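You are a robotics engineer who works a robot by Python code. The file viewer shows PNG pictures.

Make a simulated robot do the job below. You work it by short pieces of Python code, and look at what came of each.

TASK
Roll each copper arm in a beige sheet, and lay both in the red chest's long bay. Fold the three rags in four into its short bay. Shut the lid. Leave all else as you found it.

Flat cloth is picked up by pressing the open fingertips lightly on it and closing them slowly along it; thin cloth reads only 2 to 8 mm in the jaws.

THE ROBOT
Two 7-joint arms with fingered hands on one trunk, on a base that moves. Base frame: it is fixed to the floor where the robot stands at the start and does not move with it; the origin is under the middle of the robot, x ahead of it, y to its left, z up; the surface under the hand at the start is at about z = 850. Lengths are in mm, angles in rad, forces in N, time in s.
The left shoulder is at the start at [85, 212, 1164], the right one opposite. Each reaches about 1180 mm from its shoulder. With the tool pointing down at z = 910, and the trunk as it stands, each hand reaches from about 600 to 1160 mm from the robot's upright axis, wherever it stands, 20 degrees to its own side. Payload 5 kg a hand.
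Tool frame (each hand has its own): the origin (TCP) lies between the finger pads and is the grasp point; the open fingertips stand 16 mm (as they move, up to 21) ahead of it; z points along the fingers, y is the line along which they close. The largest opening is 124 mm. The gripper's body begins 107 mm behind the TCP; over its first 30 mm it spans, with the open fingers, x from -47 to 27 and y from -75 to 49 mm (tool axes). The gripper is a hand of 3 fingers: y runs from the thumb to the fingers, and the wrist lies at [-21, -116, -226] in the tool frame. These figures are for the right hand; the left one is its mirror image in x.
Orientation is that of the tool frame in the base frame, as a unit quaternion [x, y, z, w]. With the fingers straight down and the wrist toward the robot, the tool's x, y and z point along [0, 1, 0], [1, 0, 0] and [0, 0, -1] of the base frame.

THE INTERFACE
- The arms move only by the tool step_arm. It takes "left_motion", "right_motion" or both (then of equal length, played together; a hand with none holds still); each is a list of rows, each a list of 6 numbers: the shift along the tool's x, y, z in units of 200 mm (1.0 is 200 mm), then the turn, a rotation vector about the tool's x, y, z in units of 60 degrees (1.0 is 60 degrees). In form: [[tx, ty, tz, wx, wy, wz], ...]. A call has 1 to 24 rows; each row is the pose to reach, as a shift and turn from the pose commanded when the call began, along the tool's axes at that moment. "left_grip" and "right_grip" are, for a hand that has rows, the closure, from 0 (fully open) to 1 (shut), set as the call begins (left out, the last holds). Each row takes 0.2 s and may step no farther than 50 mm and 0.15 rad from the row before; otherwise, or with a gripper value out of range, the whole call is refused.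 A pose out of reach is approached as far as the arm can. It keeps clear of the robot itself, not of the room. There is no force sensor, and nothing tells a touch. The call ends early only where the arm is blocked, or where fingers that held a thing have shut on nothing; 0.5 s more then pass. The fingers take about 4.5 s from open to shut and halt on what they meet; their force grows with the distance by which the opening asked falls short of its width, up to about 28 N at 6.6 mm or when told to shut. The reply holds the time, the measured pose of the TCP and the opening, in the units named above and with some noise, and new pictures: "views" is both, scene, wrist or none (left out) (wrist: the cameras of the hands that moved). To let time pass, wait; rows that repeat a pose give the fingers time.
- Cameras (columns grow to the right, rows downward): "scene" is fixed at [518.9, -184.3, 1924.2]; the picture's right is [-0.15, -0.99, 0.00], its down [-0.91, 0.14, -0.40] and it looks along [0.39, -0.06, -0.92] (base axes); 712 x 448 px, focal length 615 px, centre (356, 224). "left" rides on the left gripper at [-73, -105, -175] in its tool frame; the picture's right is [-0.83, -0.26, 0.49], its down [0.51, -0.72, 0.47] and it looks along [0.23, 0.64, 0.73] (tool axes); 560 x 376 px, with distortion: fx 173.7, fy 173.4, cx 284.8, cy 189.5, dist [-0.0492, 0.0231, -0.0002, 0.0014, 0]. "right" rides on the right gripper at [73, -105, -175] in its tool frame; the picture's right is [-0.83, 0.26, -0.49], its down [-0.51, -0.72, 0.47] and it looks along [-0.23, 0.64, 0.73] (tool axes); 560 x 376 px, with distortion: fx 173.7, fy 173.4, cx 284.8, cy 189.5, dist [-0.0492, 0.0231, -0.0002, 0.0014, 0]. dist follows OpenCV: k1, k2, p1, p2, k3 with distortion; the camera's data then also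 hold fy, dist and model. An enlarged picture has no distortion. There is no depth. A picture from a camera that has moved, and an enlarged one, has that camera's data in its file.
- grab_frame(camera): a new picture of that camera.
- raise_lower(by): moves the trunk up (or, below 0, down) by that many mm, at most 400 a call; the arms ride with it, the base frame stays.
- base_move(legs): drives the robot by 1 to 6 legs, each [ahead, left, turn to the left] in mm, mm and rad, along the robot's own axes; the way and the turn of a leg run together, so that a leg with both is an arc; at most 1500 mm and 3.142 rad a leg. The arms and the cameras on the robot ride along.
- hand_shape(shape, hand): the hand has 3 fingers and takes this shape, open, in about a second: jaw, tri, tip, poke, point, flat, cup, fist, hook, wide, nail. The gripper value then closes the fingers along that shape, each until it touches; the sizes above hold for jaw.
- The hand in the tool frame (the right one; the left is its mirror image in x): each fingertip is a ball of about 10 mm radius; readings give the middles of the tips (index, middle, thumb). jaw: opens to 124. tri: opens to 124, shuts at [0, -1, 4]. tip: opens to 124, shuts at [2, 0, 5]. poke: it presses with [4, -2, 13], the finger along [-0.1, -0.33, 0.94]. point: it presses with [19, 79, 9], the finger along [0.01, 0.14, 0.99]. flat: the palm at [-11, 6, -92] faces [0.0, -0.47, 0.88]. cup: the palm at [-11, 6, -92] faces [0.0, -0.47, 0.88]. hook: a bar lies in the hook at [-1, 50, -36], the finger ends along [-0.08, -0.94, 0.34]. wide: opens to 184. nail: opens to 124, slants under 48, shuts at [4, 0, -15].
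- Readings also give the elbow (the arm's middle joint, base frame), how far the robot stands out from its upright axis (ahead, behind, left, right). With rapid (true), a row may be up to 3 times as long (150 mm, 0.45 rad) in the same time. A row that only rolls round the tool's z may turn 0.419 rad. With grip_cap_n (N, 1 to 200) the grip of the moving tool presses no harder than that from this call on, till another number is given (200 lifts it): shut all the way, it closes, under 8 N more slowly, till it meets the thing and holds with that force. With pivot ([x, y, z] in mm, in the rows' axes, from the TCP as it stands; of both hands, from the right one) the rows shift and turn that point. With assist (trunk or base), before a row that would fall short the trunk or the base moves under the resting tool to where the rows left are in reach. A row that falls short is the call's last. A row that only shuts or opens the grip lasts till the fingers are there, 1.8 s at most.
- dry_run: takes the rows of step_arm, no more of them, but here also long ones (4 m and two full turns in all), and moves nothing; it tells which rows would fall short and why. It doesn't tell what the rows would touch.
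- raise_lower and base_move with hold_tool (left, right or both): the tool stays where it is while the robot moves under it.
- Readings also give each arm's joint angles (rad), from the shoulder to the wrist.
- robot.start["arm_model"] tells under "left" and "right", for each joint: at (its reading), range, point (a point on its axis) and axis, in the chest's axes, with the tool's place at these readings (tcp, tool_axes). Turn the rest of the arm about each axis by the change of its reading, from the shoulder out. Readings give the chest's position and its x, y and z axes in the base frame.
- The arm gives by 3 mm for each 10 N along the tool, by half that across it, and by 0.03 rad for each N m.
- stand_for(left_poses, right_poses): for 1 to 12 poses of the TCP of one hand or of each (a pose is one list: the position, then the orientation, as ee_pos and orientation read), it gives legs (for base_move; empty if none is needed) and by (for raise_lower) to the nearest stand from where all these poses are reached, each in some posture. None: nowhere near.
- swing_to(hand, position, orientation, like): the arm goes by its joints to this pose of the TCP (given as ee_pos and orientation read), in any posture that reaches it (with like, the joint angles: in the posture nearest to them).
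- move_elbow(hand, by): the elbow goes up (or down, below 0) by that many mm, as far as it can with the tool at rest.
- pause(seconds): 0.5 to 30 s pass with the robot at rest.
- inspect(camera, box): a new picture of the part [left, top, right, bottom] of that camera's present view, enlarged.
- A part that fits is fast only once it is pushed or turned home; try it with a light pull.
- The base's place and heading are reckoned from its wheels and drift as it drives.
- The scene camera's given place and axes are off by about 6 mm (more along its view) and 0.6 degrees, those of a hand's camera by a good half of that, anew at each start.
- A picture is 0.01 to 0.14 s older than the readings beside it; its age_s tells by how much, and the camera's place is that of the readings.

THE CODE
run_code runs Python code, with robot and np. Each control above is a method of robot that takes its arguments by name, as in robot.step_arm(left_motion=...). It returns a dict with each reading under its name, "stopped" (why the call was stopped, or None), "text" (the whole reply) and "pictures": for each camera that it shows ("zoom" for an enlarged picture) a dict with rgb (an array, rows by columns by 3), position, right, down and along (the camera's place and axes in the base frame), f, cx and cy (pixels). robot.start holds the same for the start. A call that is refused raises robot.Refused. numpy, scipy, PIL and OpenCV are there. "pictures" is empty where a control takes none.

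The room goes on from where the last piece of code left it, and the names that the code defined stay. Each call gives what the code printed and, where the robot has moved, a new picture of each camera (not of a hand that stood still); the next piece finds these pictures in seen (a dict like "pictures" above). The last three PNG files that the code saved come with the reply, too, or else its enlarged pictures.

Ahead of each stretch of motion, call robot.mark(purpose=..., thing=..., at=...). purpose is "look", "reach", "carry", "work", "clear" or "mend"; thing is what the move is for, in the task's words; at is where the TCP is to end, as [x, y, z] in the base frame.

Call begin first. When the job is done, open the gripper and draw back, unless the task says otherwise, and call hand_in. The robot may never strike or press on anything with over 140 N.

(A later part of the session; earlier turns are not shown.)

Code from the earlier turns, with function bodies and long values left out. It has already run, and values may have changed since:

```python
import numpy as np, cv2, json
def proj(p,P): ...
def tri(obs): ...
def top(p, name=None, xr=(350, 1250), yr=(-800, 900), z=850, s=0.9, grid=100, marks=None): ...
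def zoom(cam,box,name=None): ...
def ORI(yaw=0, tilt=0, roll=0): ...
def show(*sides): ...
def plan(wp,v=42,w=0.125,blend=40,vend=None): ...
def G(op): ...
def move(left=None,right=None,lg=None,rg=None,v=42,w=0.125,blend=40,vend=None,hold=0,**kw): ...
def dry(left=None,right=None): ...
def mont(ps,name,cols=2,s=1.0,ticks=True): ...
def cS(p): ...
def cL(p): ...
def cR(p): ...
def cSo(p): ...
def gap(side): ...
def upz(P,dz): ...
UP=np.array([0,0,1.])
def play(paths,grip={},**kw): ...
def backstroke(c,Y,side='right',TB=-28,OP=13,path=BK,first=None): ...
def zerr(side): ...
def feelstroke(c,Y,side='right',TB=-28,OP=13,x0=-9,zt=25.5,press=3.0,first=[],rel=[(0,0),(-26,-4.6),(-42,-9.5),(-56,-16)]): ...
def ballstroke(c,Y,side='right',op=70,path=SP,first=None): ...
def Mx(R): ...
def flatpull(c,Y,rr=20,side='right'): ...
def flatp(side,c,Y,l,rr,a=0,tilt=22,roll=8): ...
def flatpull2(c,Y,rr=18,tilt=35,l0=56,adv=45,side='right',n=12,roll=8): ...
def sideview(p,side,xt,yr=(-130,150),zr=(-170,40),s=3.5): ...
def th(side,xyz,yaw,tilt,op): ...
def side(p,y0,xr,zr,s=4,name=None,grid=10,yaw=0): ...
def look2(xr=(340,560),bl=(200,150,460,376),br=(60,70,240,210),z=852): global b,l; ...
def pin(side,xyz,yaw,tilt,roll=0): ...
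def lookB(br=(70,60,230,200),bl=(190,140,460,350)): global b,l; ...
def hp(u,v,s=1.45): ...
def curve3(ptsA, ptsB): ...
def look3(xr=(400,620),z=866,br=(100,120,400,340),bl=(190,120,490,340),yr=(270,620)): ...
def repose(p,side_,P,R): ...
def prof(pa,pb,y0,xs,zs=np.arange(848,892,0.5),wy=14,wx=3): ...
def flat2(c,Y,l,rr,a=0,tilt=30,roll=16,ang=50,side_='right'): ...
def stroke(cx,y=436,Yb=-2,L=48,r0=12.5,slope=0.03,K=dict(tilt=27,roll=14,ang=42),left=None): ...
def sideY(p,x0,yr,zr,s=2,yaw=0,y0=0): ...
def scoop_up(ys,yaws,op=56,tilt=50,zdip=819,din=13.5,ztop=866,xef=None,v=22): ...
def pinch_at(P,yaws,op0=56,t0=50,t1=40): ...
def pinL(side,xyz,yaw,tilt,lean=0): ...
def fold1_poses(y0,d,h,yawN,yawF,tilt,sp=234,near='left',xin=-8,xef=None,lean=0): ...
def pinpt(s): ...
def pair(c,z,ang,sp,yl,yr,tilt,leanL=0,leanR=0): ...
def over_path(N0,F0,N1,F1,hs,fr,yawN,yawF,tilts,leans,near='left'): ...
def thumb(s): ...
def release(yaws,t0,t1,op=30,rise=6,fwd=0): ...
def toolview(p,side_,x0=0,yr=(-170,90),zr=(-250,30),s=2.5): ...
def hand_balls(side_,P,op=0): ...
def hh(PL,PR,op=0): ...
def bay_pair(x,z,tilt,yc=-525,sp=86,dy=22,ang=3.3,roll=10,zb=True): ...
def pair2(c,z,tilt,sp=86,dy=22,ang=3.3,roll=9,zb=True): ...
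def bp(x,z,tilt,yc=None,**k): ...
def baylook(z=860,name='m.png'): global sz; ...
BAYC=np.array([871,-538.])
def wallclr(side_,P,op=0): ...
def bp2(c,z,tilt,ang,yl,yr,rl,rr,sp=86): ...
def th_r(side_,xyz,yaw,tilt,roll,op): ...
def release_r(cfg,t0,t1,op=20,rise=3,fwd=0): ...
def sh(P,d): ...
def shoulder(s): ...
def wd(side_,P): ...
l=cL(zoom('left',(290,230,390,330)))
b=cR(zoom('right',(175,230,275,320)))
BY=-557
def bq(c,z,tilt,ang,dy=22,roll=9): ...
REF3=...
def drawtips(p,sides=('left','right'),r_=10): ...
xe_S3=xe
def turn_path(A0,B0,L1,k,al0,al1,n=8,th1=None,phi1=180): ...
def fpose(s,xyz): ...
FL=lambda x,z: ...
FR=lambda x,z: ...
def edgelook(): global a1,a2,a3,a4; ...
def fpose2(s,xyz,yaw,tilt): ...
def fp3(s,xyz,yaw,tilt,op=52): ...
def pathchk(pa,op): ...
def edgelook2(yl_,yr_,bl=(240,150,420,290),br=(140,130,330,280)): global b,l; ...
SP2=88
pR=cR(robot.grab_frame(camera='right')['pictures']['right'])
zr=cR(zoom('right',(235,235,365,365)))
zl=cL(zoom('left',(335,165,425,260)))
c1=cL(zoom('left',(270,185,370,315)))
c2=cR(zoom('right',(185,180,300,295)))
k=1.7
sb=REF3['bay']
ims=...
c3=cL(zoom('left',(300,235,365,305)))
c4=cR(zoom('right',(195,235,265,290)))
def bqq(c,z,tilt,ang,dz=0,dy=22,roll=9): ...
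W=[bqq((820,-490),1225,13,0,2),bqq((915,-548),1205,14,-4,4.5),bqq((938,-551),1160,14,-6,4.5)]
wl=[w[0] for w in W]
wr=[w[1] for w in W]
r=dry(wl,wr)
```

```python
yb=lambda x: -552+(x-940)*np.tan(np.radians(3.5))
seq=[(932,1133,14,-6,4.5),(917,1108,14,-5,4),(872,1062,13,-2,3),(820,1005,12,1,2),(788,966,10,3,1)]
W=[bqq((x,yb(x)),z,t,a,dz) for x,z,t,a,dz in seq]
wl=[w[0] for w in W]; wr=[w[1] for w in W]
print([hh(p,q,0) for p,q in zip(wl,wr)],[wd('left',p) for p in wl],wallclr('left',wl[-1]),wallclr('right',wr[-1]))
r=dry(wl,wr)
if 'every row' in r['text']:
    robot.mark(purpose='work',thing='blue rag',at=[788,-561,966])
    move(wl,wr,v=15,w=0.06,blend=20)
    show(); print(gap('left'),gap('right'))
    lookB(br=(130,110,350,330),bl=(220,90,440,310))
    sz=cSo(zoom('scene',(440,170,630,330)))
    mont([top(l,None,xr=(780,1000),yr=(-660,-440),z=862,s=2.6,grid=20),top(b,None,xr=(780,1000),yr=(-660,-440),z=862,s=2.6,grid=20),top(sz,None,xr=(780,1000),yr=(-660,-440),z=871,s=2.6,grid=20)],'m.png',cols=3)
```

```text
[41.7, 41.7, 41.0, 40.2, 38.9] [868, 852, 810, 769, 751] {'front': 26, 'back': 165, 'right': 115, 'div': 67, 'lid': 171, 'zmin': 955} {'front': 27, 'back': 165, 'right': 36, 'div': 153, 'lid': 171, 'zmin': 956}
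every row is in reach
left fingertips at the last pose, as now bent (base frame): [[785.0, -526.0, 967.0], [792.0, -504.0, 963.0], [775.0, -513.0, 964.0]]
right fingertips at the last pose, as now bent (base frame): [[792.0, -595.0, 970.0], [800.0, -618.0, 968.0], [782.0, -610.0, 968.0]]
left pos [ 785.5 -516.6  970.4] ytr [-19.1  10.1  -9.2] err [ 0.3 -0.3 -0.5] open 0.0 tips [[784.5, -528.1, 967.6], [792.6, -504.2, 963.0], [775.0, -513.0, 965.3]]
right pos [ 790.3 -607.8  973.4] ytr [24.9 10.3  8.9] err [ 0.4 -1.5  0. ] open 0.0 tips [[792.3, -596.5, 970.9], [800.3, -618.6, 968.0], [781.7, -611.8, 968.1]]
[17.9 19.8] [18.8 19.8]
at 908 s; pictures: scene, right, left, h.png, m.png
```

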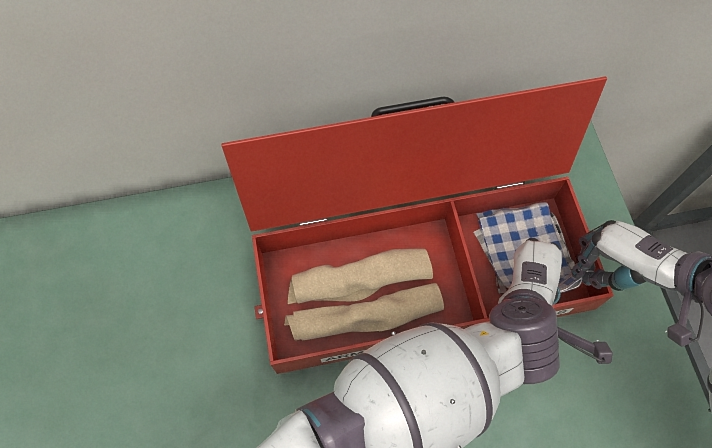

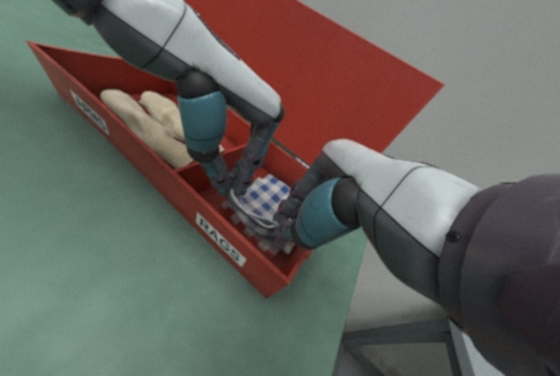

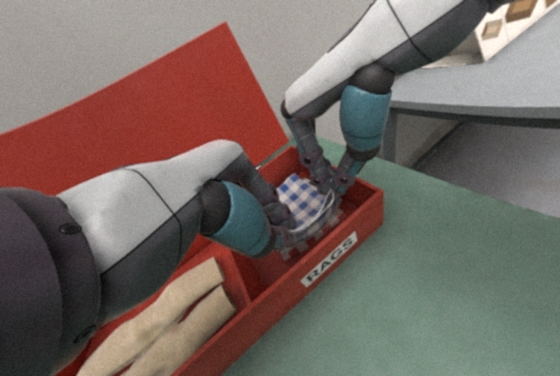

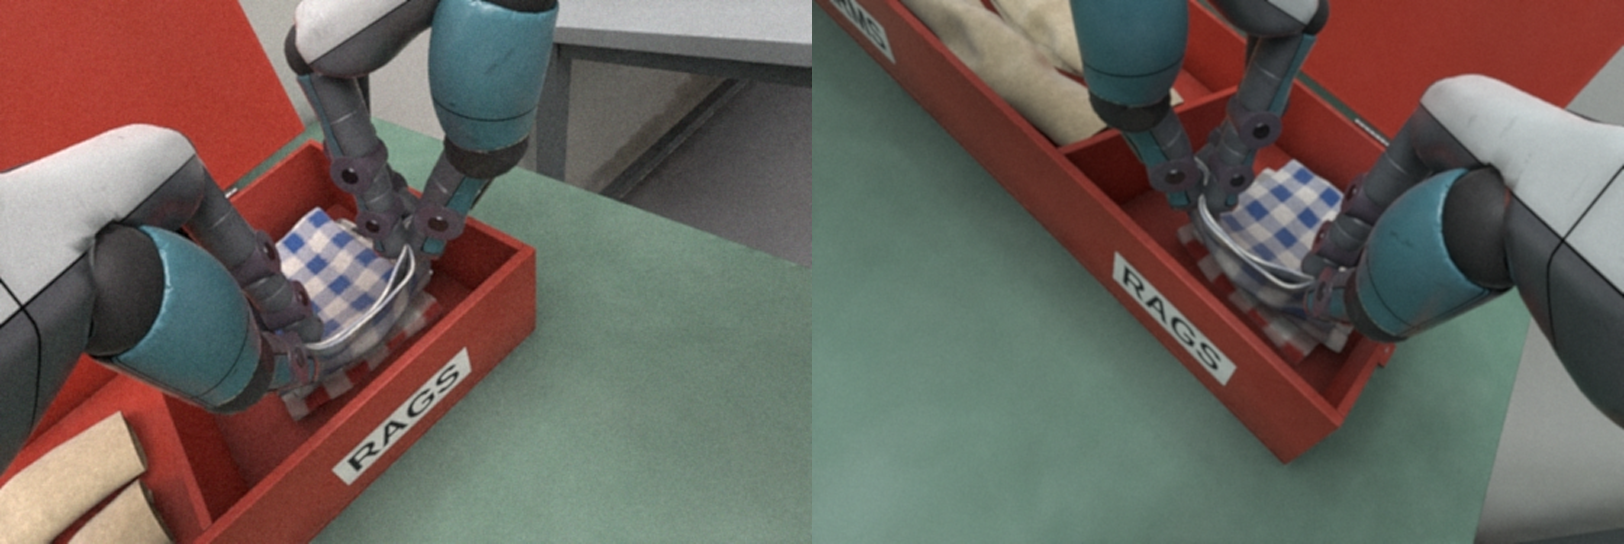

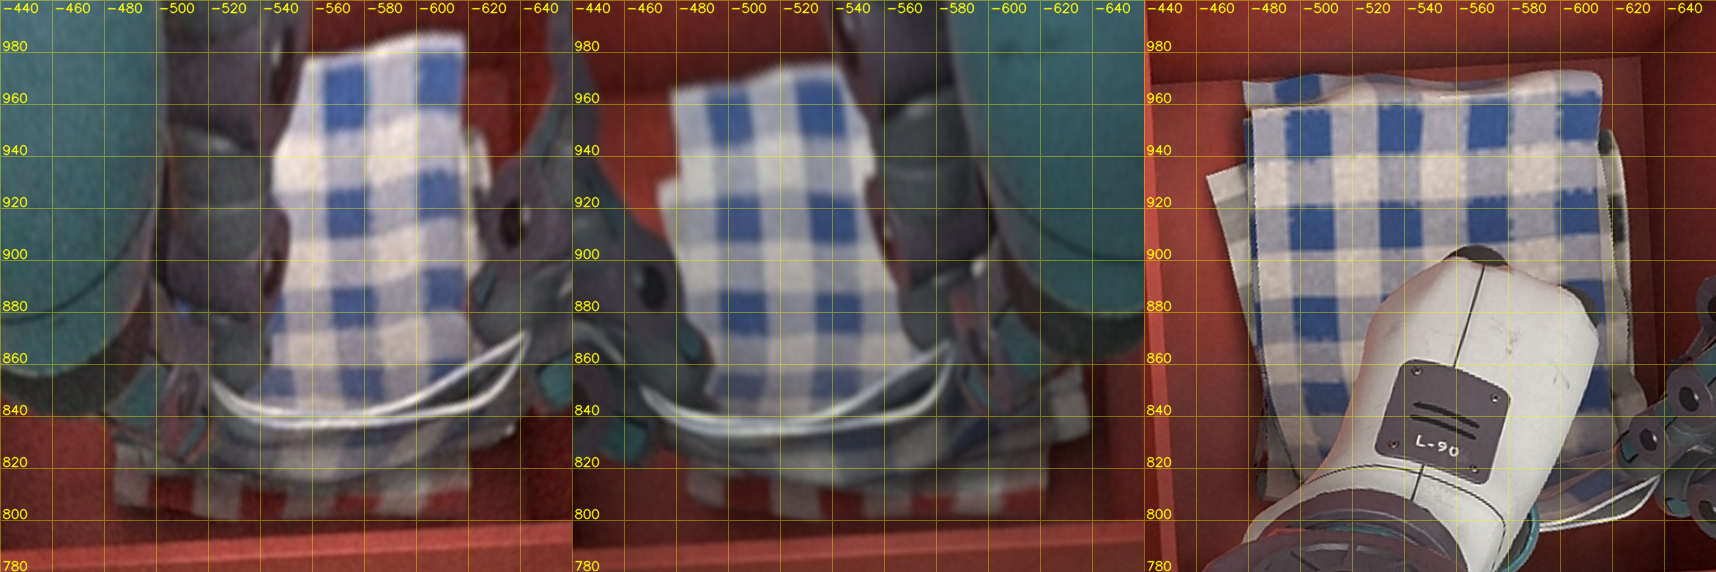

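```python
W=[bqq((768,-558),992,10,3,1),bqq((753,-558),1012,10,3,1)]
wl=[w[0] for w in W]; wr=[w[1] for w in W]
print(wallclr('left',wl[0]),wallclr('right',wr[0]))
move(wl,wr,v=11,w=0.06,blend=15)
show(); print(gap('left'),gap('right'))
lookB(br=(130,110,350,330),bl=(220,90,440,310))
sz=cSo(zoom('scene',(440,170,630,330)))
mont([top(l,None,xr=(780,1000),yr=(-660,-440),z=870,s=2.6,grid=20),top(b,None,xr=(780,1000),yr=(-660,-440),z=870,s=2.6,grid=20),top(sz,None,xr=(780,1000),yr=(-660,-440),z=878,s=2.6,grid=20)],'m.png',cols=3)
```

```text
{'front': 48, 'back': 194, 'right': 129, 'div': 77, 'lid': 195, 'zmin': 981} {'front': 49, 'back': 194, 'right': 59, 'div': 156, 'lid': 195, 'zmin': 982}
left pos [ 750.5 -513.1 1016. ] ytr [-19.1  10.1  -9.2] err [ 0.3 -0.1 -0.9] open 0.0 tips [[749.5, -524.6, 1013.2], [757.6, -500.7, 1008.6], [740.0, -509.5, 1010.9]]
right pos [ 755.3 -603.1 1018.8] ytr [24.9  9.9  9. ] err [ 0.4 -0.  -0.6] open 0.0 tips [[757.3, -591.8, 1016.3], [765.3, -613.9, 1013.4], [746.6, -607.3, 1013.2]]
[17.9 19.8] [19.1 19.8]
at 915 s; pictures: scene, right, left, h.png, m.png
```

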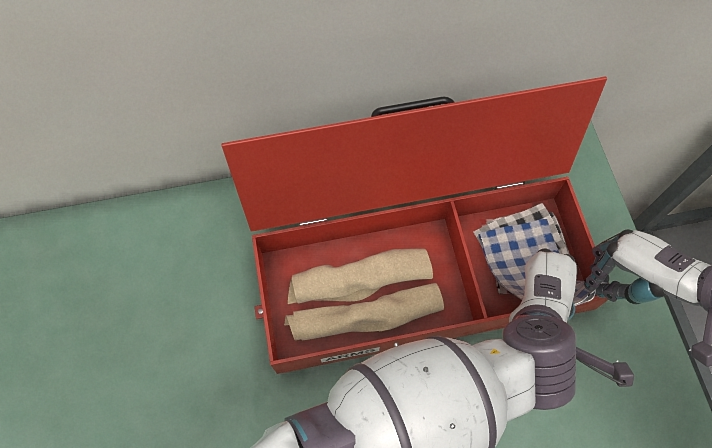

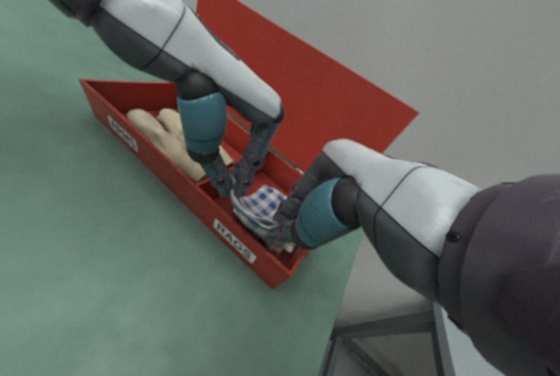

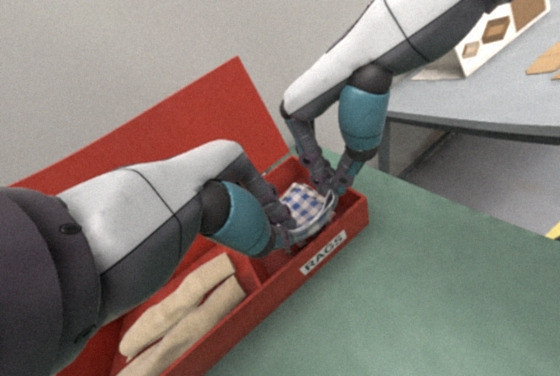

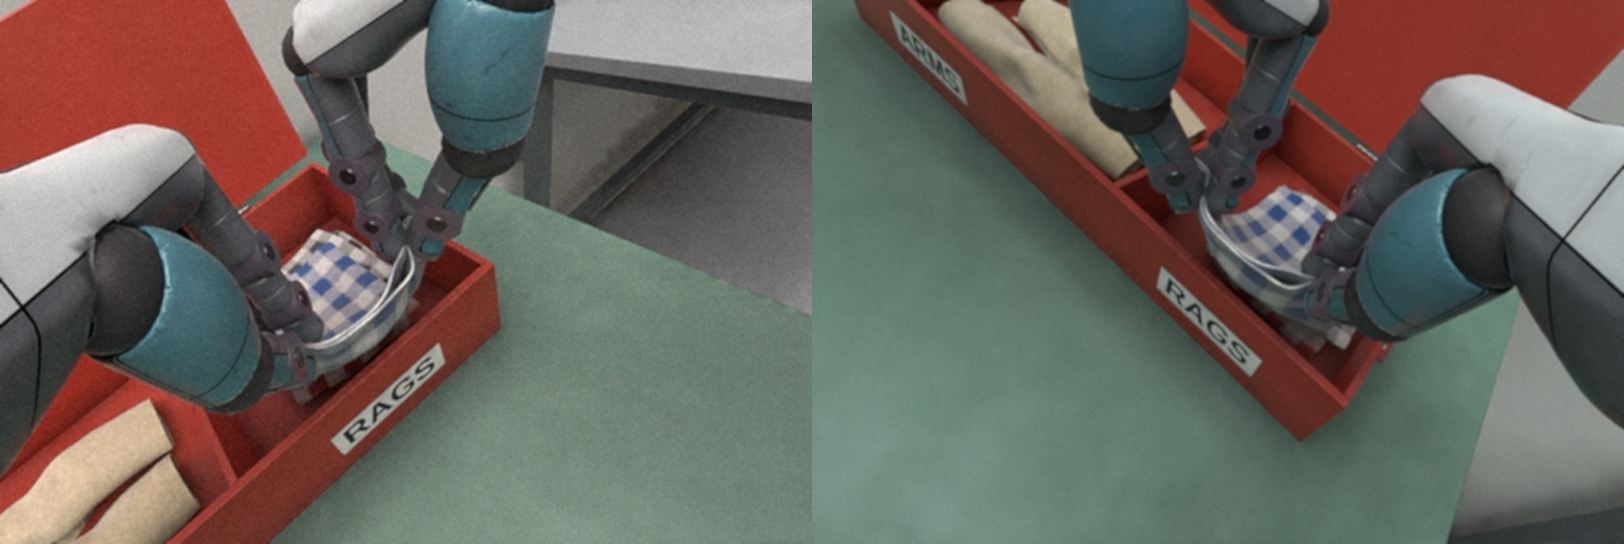

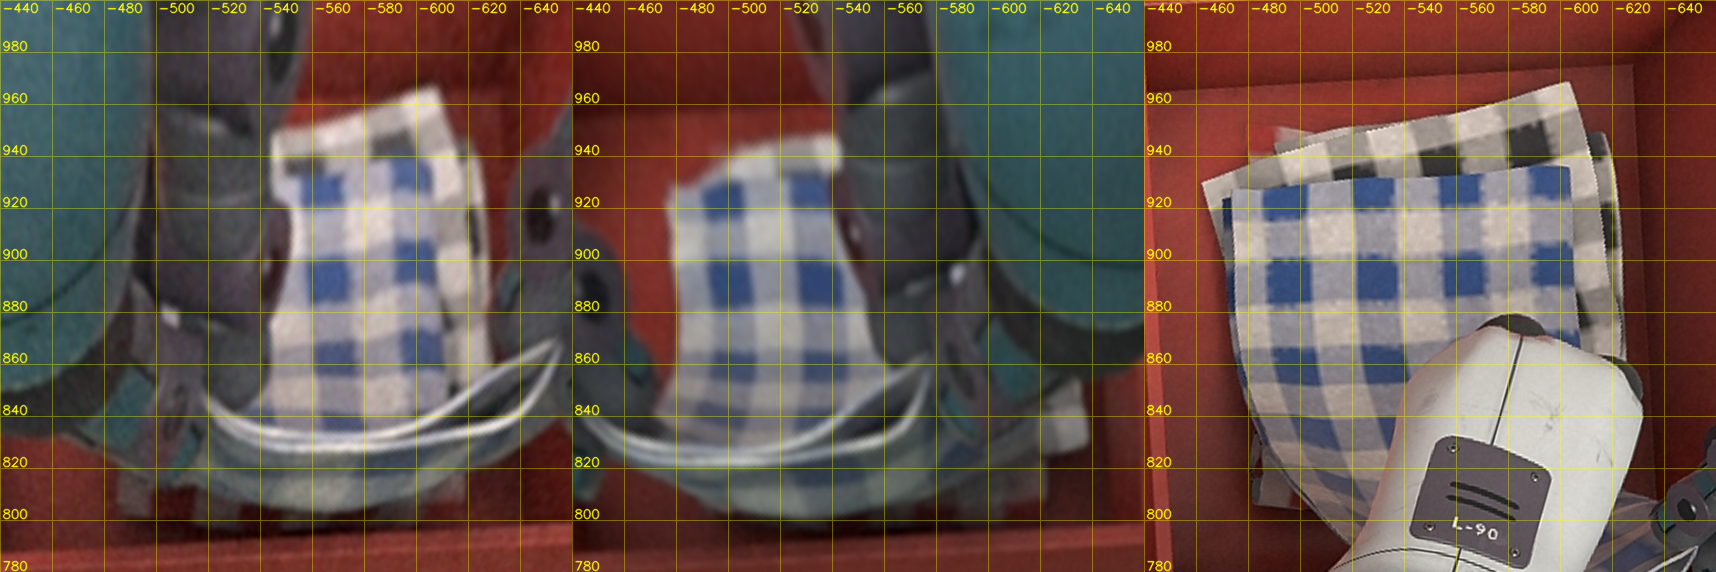

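```python
yb=lambda x: -538+(x-931)*np.tan(np.radians(4))
W=[bqq((783,-552),985,9,3.5,0.5),bqq((818,-546),962,7,4,0),bp2((866,yb(866)),935,3,4,-18,22,-11,8,sp=SP2),bp2((903,yb(903)),906,0,4,-17,21,-12,8,sp=SP2)]
wl=[w[0] for w in W]; wr=[w[1] for w in W]
pa=plan({'left':wl,'right':wr},14,0.06,20)
print([round(hh(p,q,0)) for p,q in zip(pa['left'],pa['right'])],[wd('left',p) for p in wl])
for s in pa: 
    c=[wallclr(s,P,0) for P in pa[s]]; print(s,{k:min(x[k] for x in c) for k in c[0]})
r=dry(wl,wr)
if 'every row' in r['text']:
    play(pa)
    show(); print(gap('left'),gap('right'))
    lookB(br=(130,130,350,376),bl=(220,110,460,376))
    sz=cSo(zoom('scene',(440,170,630,330)))
    mont([top(l,None,xr=(780,1000),yr=(-660,-440),z=878,s=2.6,grid=20),top(b,None,xr=(780,1000),yr=(-660,-440),z=878,s=2.6,grid=20),top(sz,None,xr=(780,1000),yr=(-660,-440),z=882,s=2.6,grid=20)],'m.png',cols=3)
```

```text
[39, 39, 38, 38, 38, 37, 37, 37, 37, 37, 37, 36, 35, 34, 34] [742, 780, 839, 887]
left {'front': 39, 'back': 30, 'right': 122, 'div': 37, 'lid': 30, 'zmin': 893}
right {'front': 41, 'back': 30, 'right': 33, 'div': 127, 'lid': 31, 'zmin': 894}
every row is in reach
left fingertips at the last pose, as now bent (base frame): [[899.0, -506.0, 908.0], [906.0, -482.0, 903.0], [889.0, -491.0, 907.0]]
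right fingertips at the last pose, as now bent (base frame): [[909.0, -574.0, 908.0], [916.0, -597.0, 907.0], [898.0, -589.0, 909.0]]
left pos [ 900.4 -495.3  910.1] ytr [-17.1   0.1 -12. ] err [-0.  -0.3 -1.3] open 0.0 tips [[898.9, -506.7, 907.5], [906.1, -482.9, 901.6], [889.2, -491.7, 907.0]]
right pos [ 907.3 -585.3  912.6] ytr [20.9  0.2  8.1] err [ 0.8 -0.8 -0.3] open 0.0 tips [[909.3, -574.4, 908.9], [915.9, -596.9, 906.7], [897.7, -589.5, 908.7]]
[17.9 19.8] [19.1 19.8]
at 923 s; pictures: scene, right, left, h.png, m.png
```

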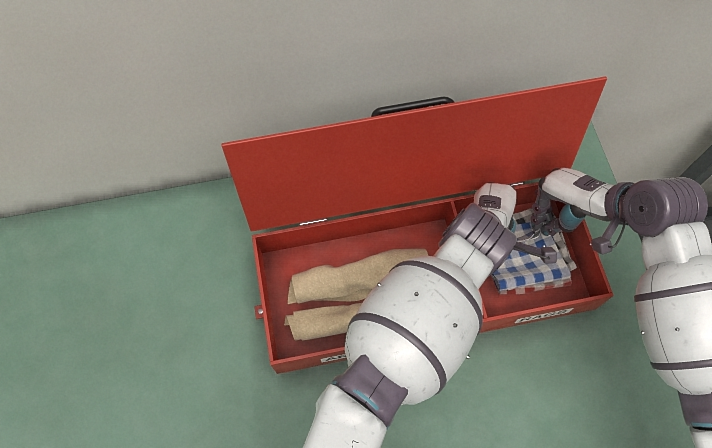

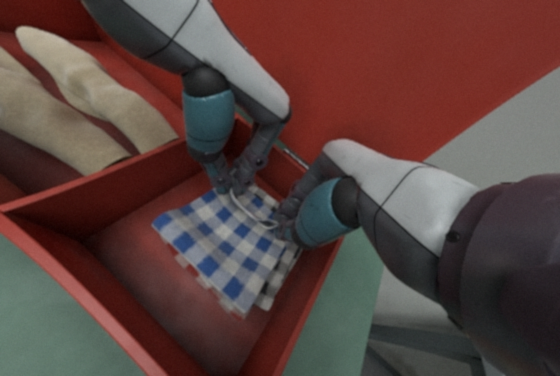

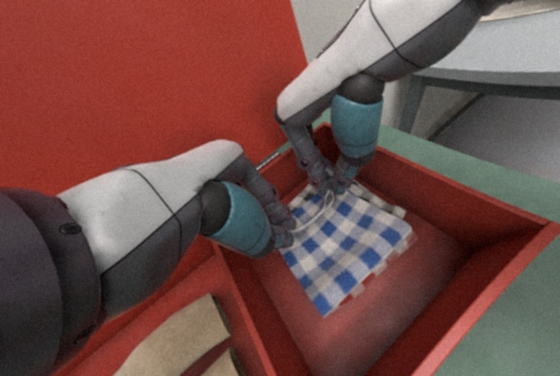

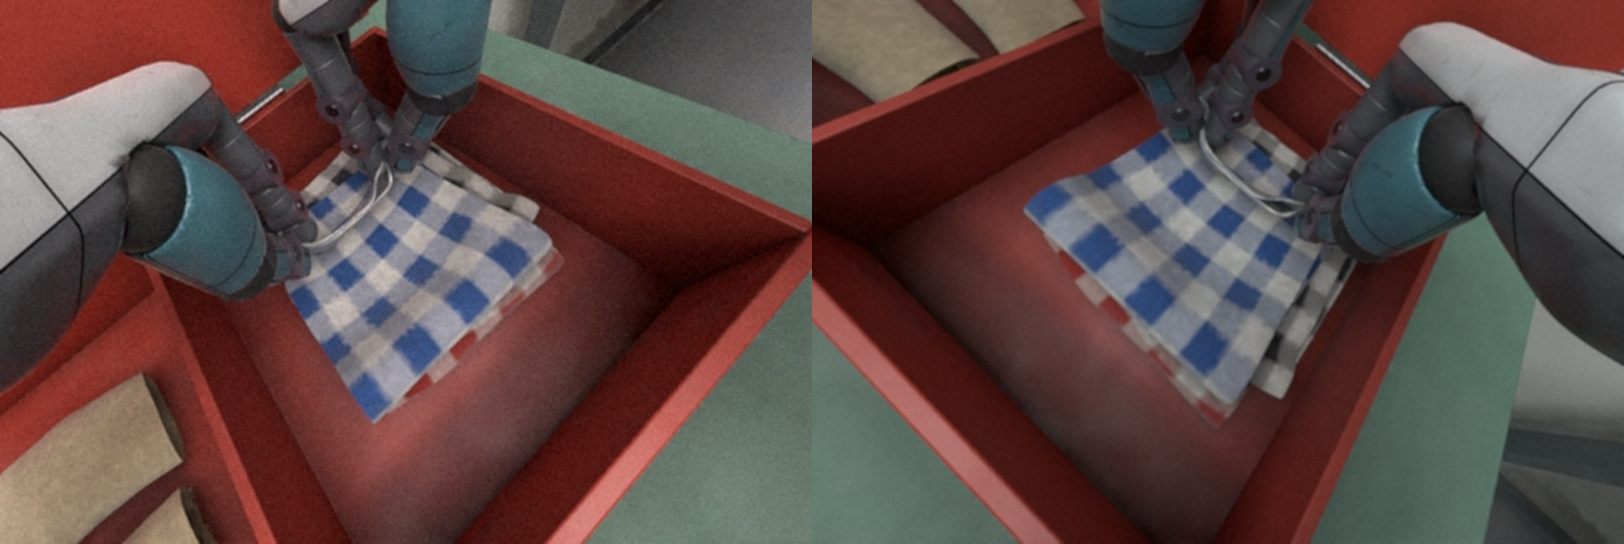

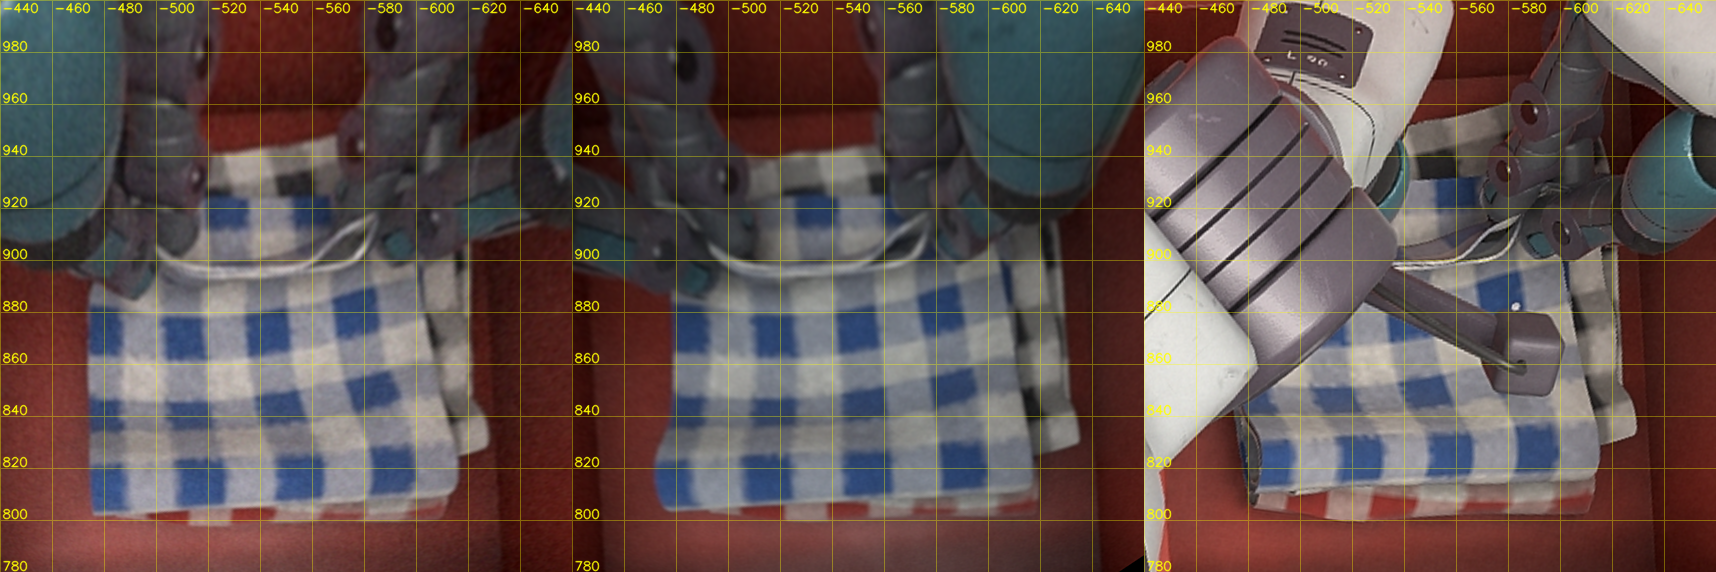

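```python
pa=release_r({'left':(-17,-12),'right':(21,8)},0,10,op=20,rise=1,fwd=2)
for s in pa:
    P=pa[s][-1]; pa[s]+=[sh(P,d) for d in [(1,0,7),(2,0,18),(1,0,34),(-2,0,52),(-8,0,70),(-16,0,84)]]
    c=[wallclr(s,P,20) for P in pa[s][3:]]; print(s,{k:min(x[k] for x in c) for k in c[0]})
print([round(hh(p,q,20)) for p,q in zip(pa['left'],pa['right'])])
robot.mark(purpose='clear',thing='blue rag',at=[895,-540,995])
play(pa,{'left':G(20),'right':G(20)})
show()
lookB(br=(130,130,350,376),bl=(220,110,460,376))
sz=cSo(zoom('scene',(440,170,630,330)))
mont([top(l,None,xr=(780,1000),yr=(-660,-440),z=878,s=2.6,grid=20),top(b,None,xr=(780,1000),yr=(-660,-440),z=878,s=2.6,grid=20),top(sz,None,xr=(780,1000),yr=(-660,-440),z=882,s=2.6,grid=20)],'m.png',cols=3)
```

```text
left {'front': 97, 'back': 20, 'right': 120, 'div': 36, 'lid': 27, 'zmin': 898}
right {'front': 98, 'back': 20, 'right': 32, 'div': 124, 'lid': 27, 'zmin': 898}
[32, 32, 31, 31, 31, 31, 31, 31, 31, 31, 31]
left pos [ 895.7 -497.4  998.9] ytr [-16.8  10.  -11.9] err [ 0.3  0.1 -0.6] open 22.1 tips [[913.2, -510.9, 999.2], [919.7, -489.3, 994.4], [875.4, -493.5, 993.5]]
right pos [ 901.  -581.3 1000.8] ytr [20.8  9.9  7.9] err [-0.1 -0.5 -0.4] open 21.3 tips [[916.6, -566.2, 1000.1], [926.8, -588.2, 996.8], [881.7, -588.1, 995.6]]
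at 926 s; pictures: scene, right, left, h.png, m.png
```

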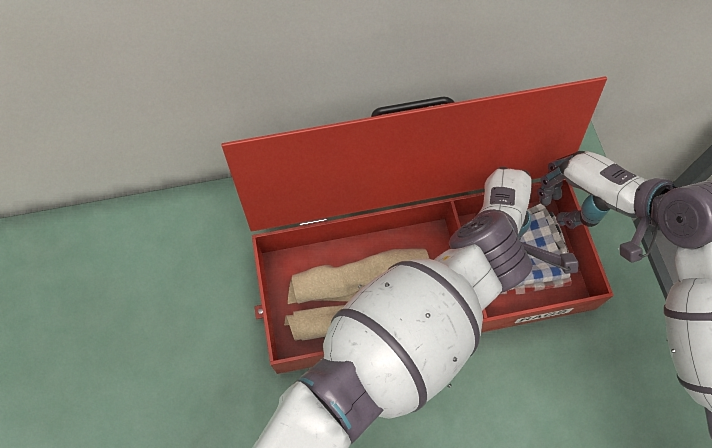

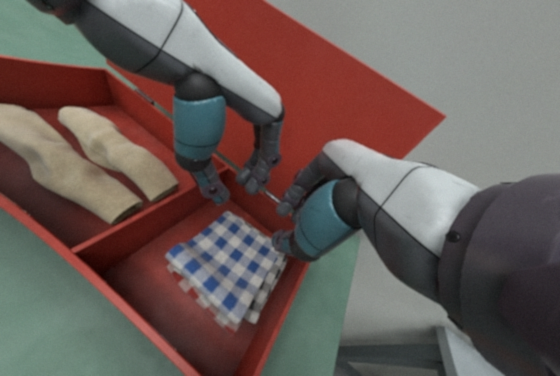

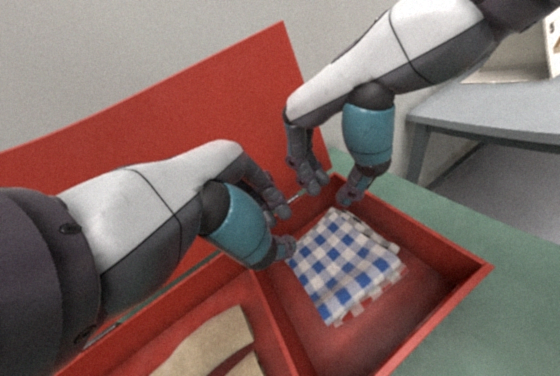

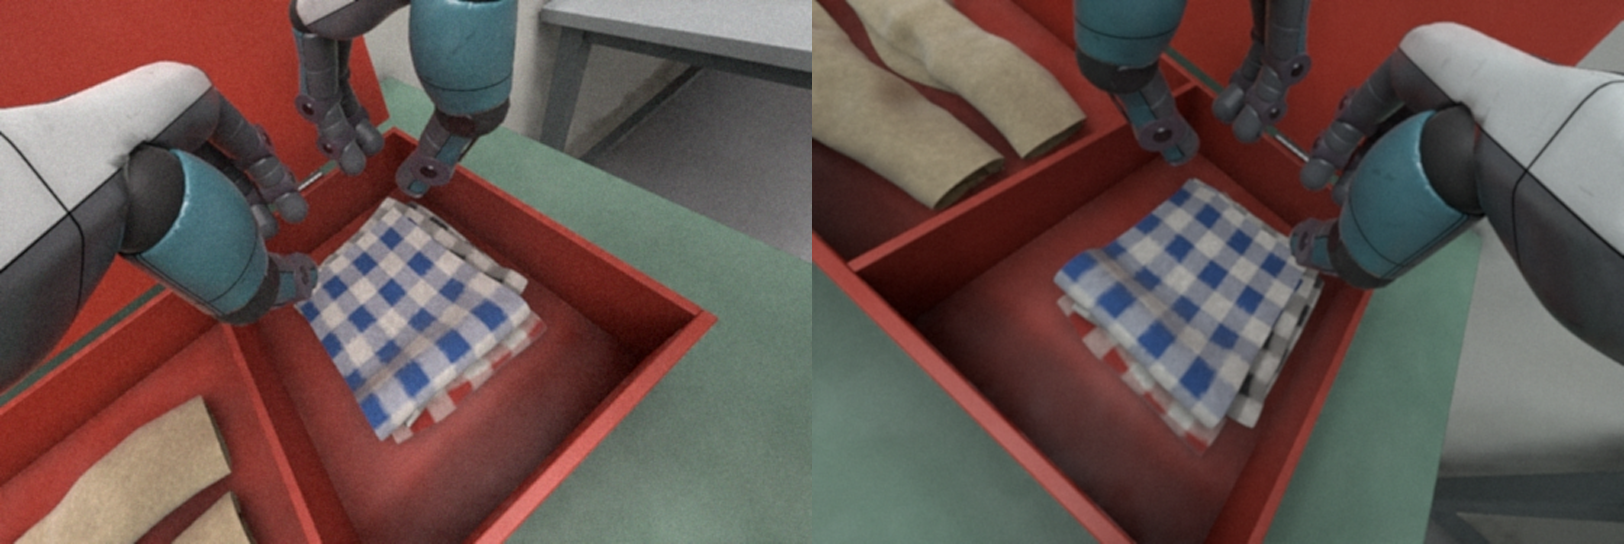

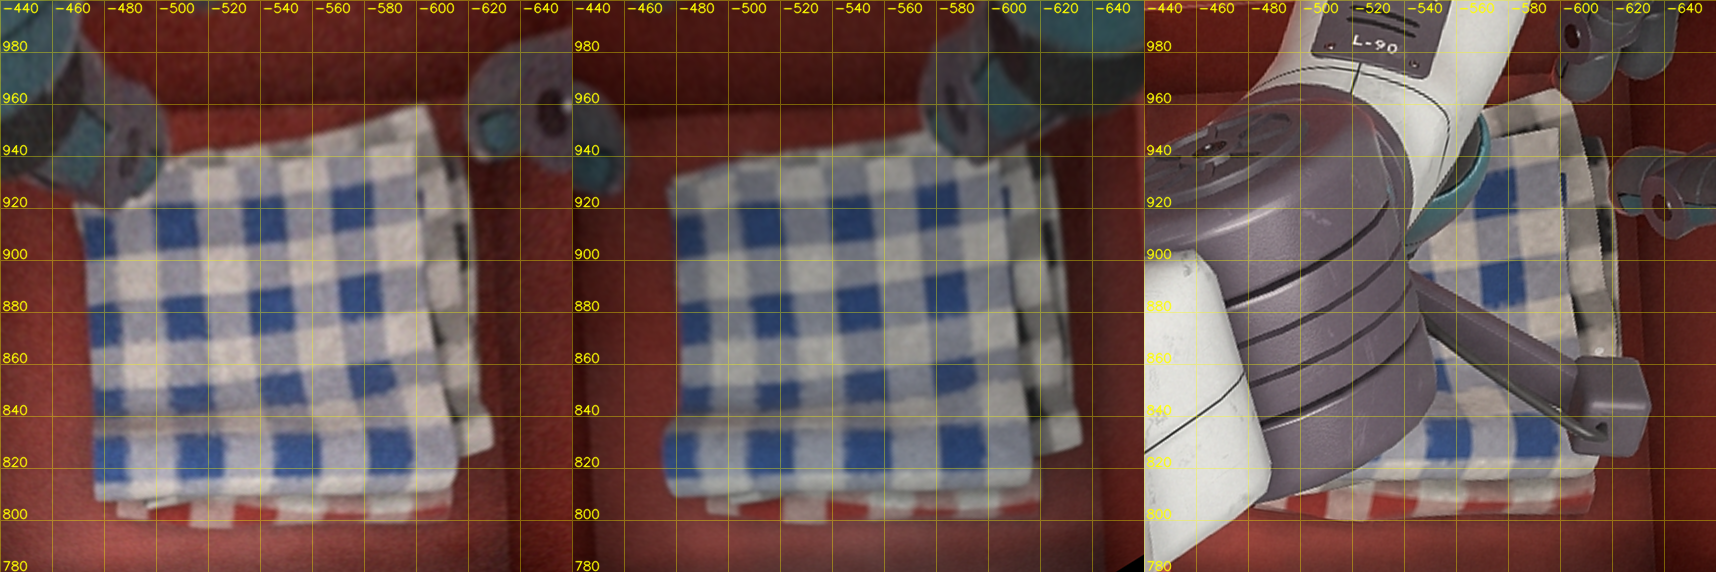

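```python
h1=cSo(zoom('scene',(360,75,470,135))); h2=cSo(zoom('scene',(210,120,330,260))); h3=cSo(zoom('scene',(480,60,630,200)))
print(c1['position'], pR['position'])
mont([h1,h2,h3,pR],'m.png')
```

```text
[ 570.796 -329.767 1390.751] [ 573.545 -429.447 1392.351]
at 926 s; pictures: m.png
```

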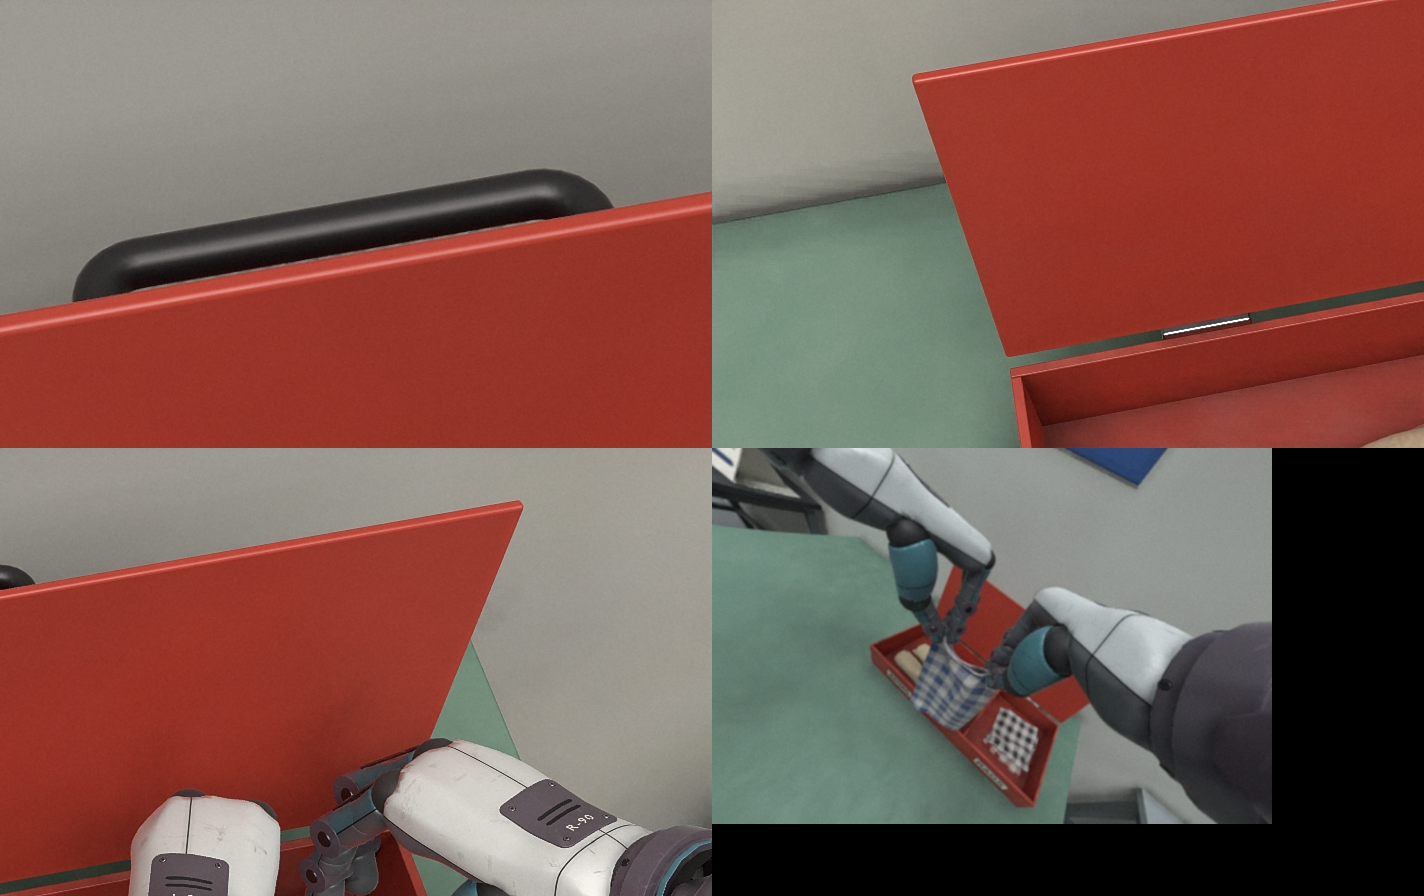

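```python
CA=3.3; U=np.array([np.cos(np.radians(CA)),np.sin(np.radians(CA)),0]); V=np.array([-U[1],U[0],0]); H=np.array([983,-478,936.])
def rr(a): a=np.radians(a); return -np.cos(a)*U+np.sin(a)*UP
def nn(a): a=np.radians(a); return np.sin(a)*U+np.cos(a)*UP
def lidpose(a,Rm,tilt,off=0):
    # middle between thumb and fingertips on the lid's mid plane, at radius Rm
    R=ORI(CA,tilt); return (H+Rm*rr(a)+off*nn(a)-R@np.array([0,0,4.0]),R)
print(H+236*rr(100))
wr=[pin('right',(885,-570,1090),14,12,4),pin('right',(925,-520,1200),6,14),pin('right',(1000,-482,1228),CA,15),lidpose(100,268,15)]
wl=[pin('left',(800,-420,1030),-17,12,-8),pin('left',(700,-290,1045),-17,15,-4),pin('left',(625,-180,1040),-17,18),pin('left',(590,-130,1030),-17,20)]
pa=plan({'left':wl,'right':wr},40,0.12,45)
print([round(hh(p,q,30)) for p,q in zip(pa['left'],pa['right'])],[wd('left',p) for p in wl],[wd('right',p) for p in wr])
def lidclr(s,P,op,a=100):
    B,rad=hand_balls(s,P,op); q=B-H; r_=q@rr(a); n_=q@nn(a)
    return round(float((np.hypot(np.maximum(0,r_-237),np.maximum(0,np.abs(n_)-3))-rad).min()),1)
print([lidclr('right',P,30) for P in pa['right']])
r=dry(wl,wr)
```

```text
[1023.913 -475.641 1168.415]
[45, 65, 89, 119, 155, 180, 204, 232, 267, 303, 340, 376, 397, 412] [708, 563, 461, 423] [756, 774, 844, 870]
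[55.4, 65.9, 75.1, 79.5, 78.6, 74.5, 71.3, 63.0, 55.4, 49.5, 47.5, 44.3, 29.3, 19.3]
every row is in reach
left fingertips at the last pose, as now bent (base frame): [[606.0, -143.0, 1037.0], [612.0, -121.0, 1036.0], [570.0, -125.0, 1025.0]]
right fingertips at the last pose, as now bent (base frame): [[1048.0, -466.0, 1203.0], [1051.0, -490.0, 1204.0], [1009.0, -477.0, 1196.0]]
at 926 s; pictures: scene
```

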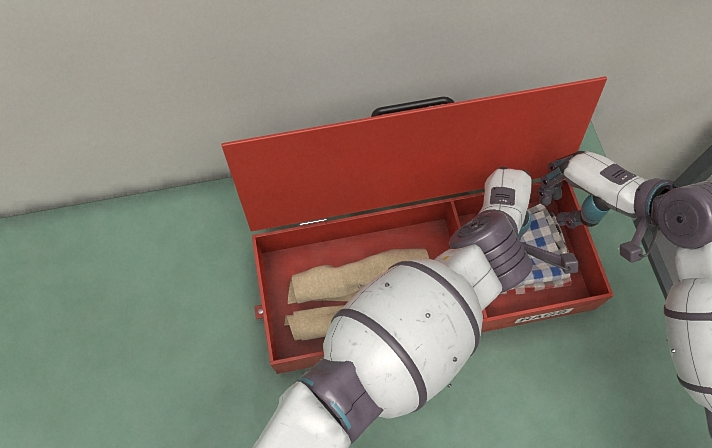

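```python
robot.mark(purpose='reach',thing='lid',at=[1022,-476,1147])
play(pa,{'right':G(32)})
show()
lookB(br=(130,110,370,330),bl=(230,60,480,280))
sz=cSo(zoom('scene',(235,180,455,370))); sb=cSo(zoom('scene',(440,170,630,330)))
mont([sz,sb],'m.png',s=1.3)
```

```text
left pos [ 588.6 -130.  1035.1] ytr [-16.9  19.8   0.1] err [ 0.3 -0.5 -0.1] open 22.1 tips [[606.0, -143.4, 1037.3], [612.7, -121.4, 1037.3], [569.8, -125.3, 1026.0]]
right pos [1028.9 -476.1 1203.5] ytr [ 3.5 15.  -0.1] err [ 0.4 -0.7 -0.3] open 31.9 tips [[1053.1, -465.3, 1204.3], [1056.2, -489.3, 1204.5], [1003.1, -478.5, 1194.4]]
at 929 s; pictures: scene, right, left, h.png, m.png
```

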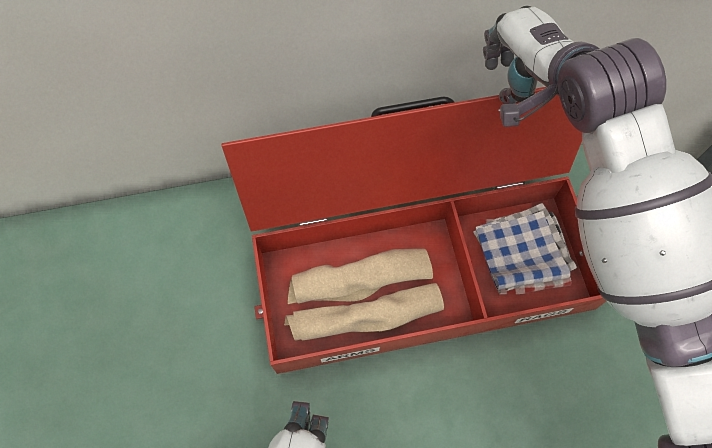

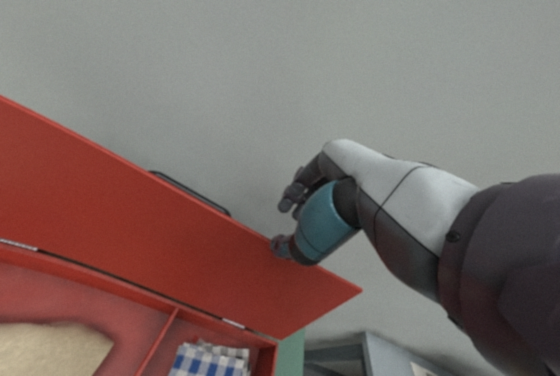

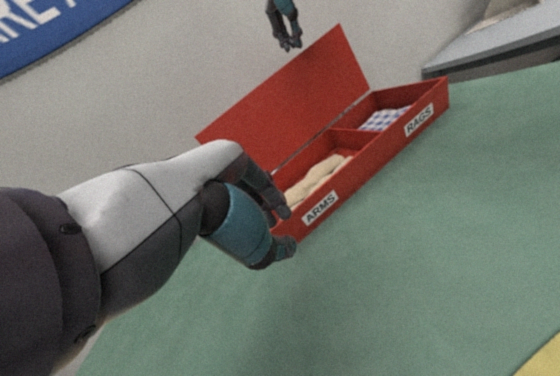

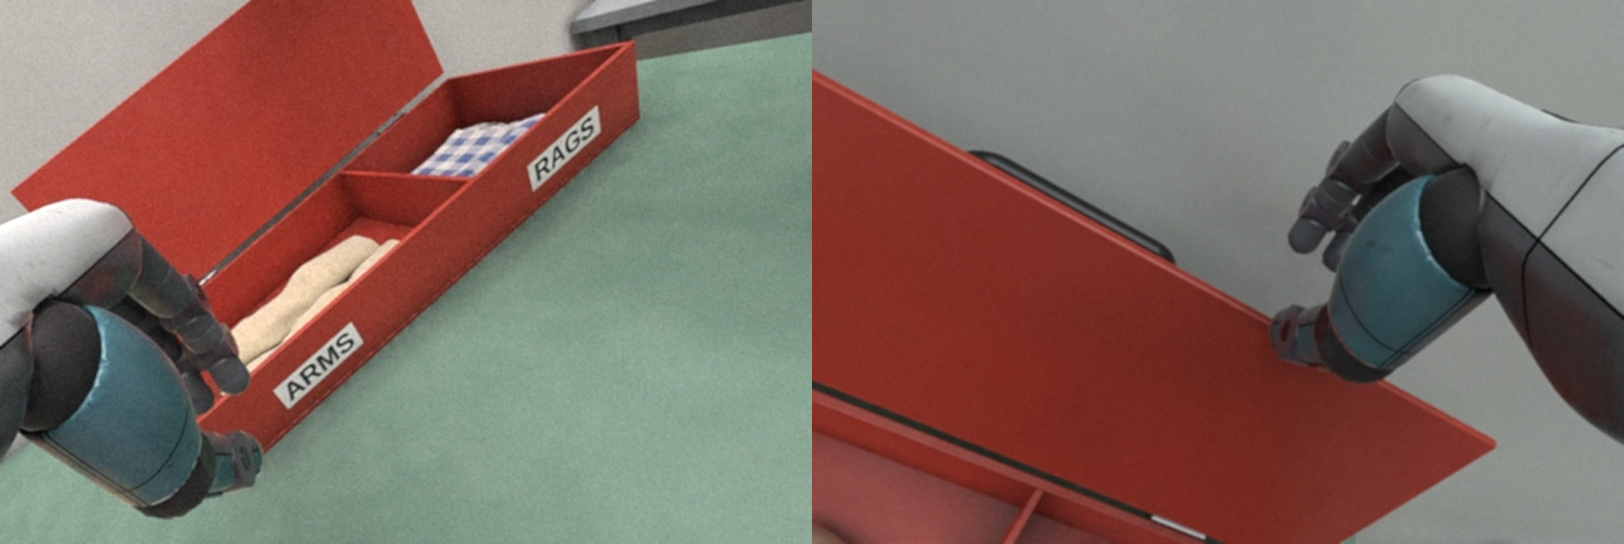

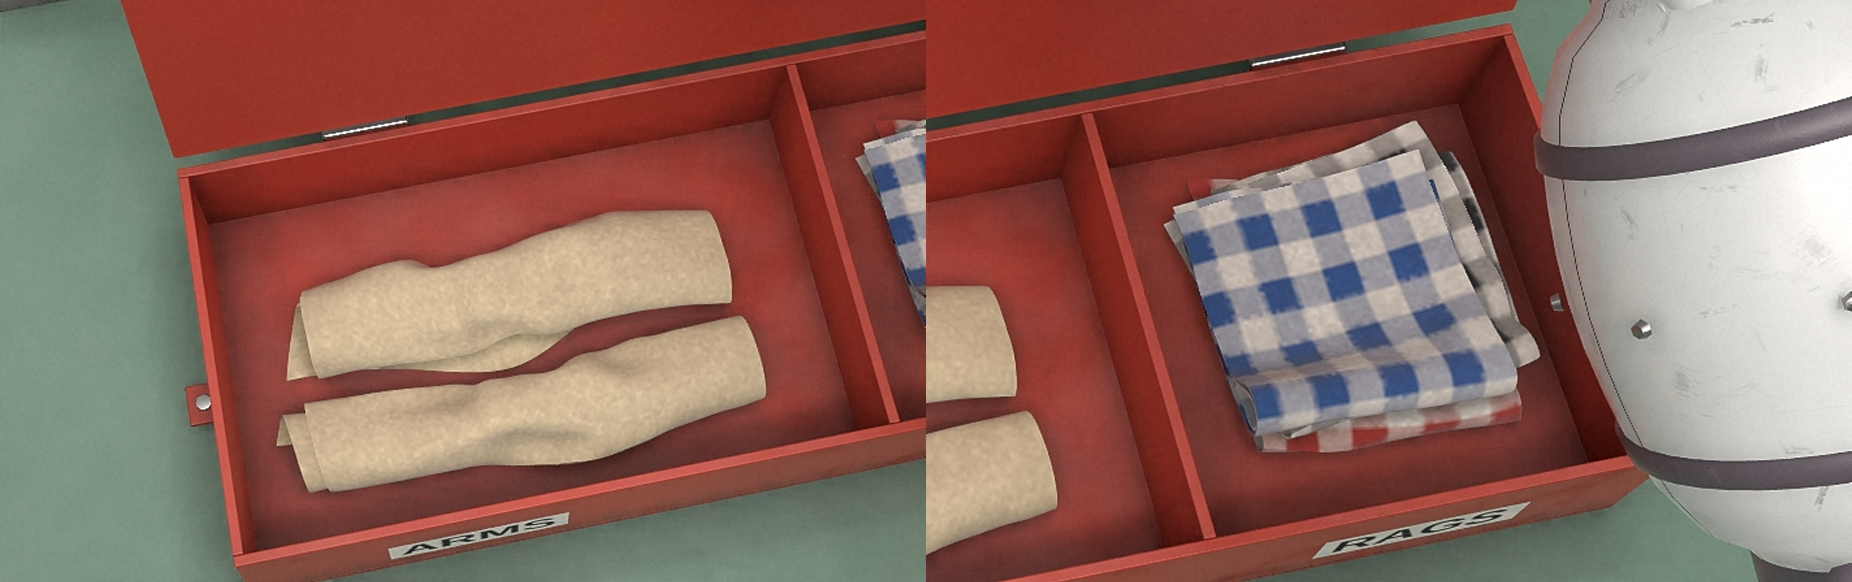

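```python
e1=cR(zoom('right',(330,265,390,315))); e2=cL(zoom('left',(310,5,370,55))); e3=cR(zoom('right',(205,295,315,365))); e4=cL(zoom('left',(260,0,320,65)))
mont([e1,e2,e3,e4],'m.png')
ims=[side(b,-470,(960,1080),(1120,1230),s=5,grid=10)]
print(H+236*rr(100))
for nm,p in (('R',b),('L',l),('S',cSo(seen['scene']))):
    print(nm,[proj(p,H+236*rr(100)+V*t).round(1).tolist() for t in (-165,0,100)])
```

```text
[1023.913 -475.641 1168.415]
R [[468.2, 299.4], [318.5, 217.8], [202.0, 154.3]]
L [[251.7, -65.2], [185.8, -12.1], [144.5, 21.1]]
S [[608.0, 77.3], [501.9, 95.6], [436.1, 107.0]]
at 929 s; pictures: m.png
```

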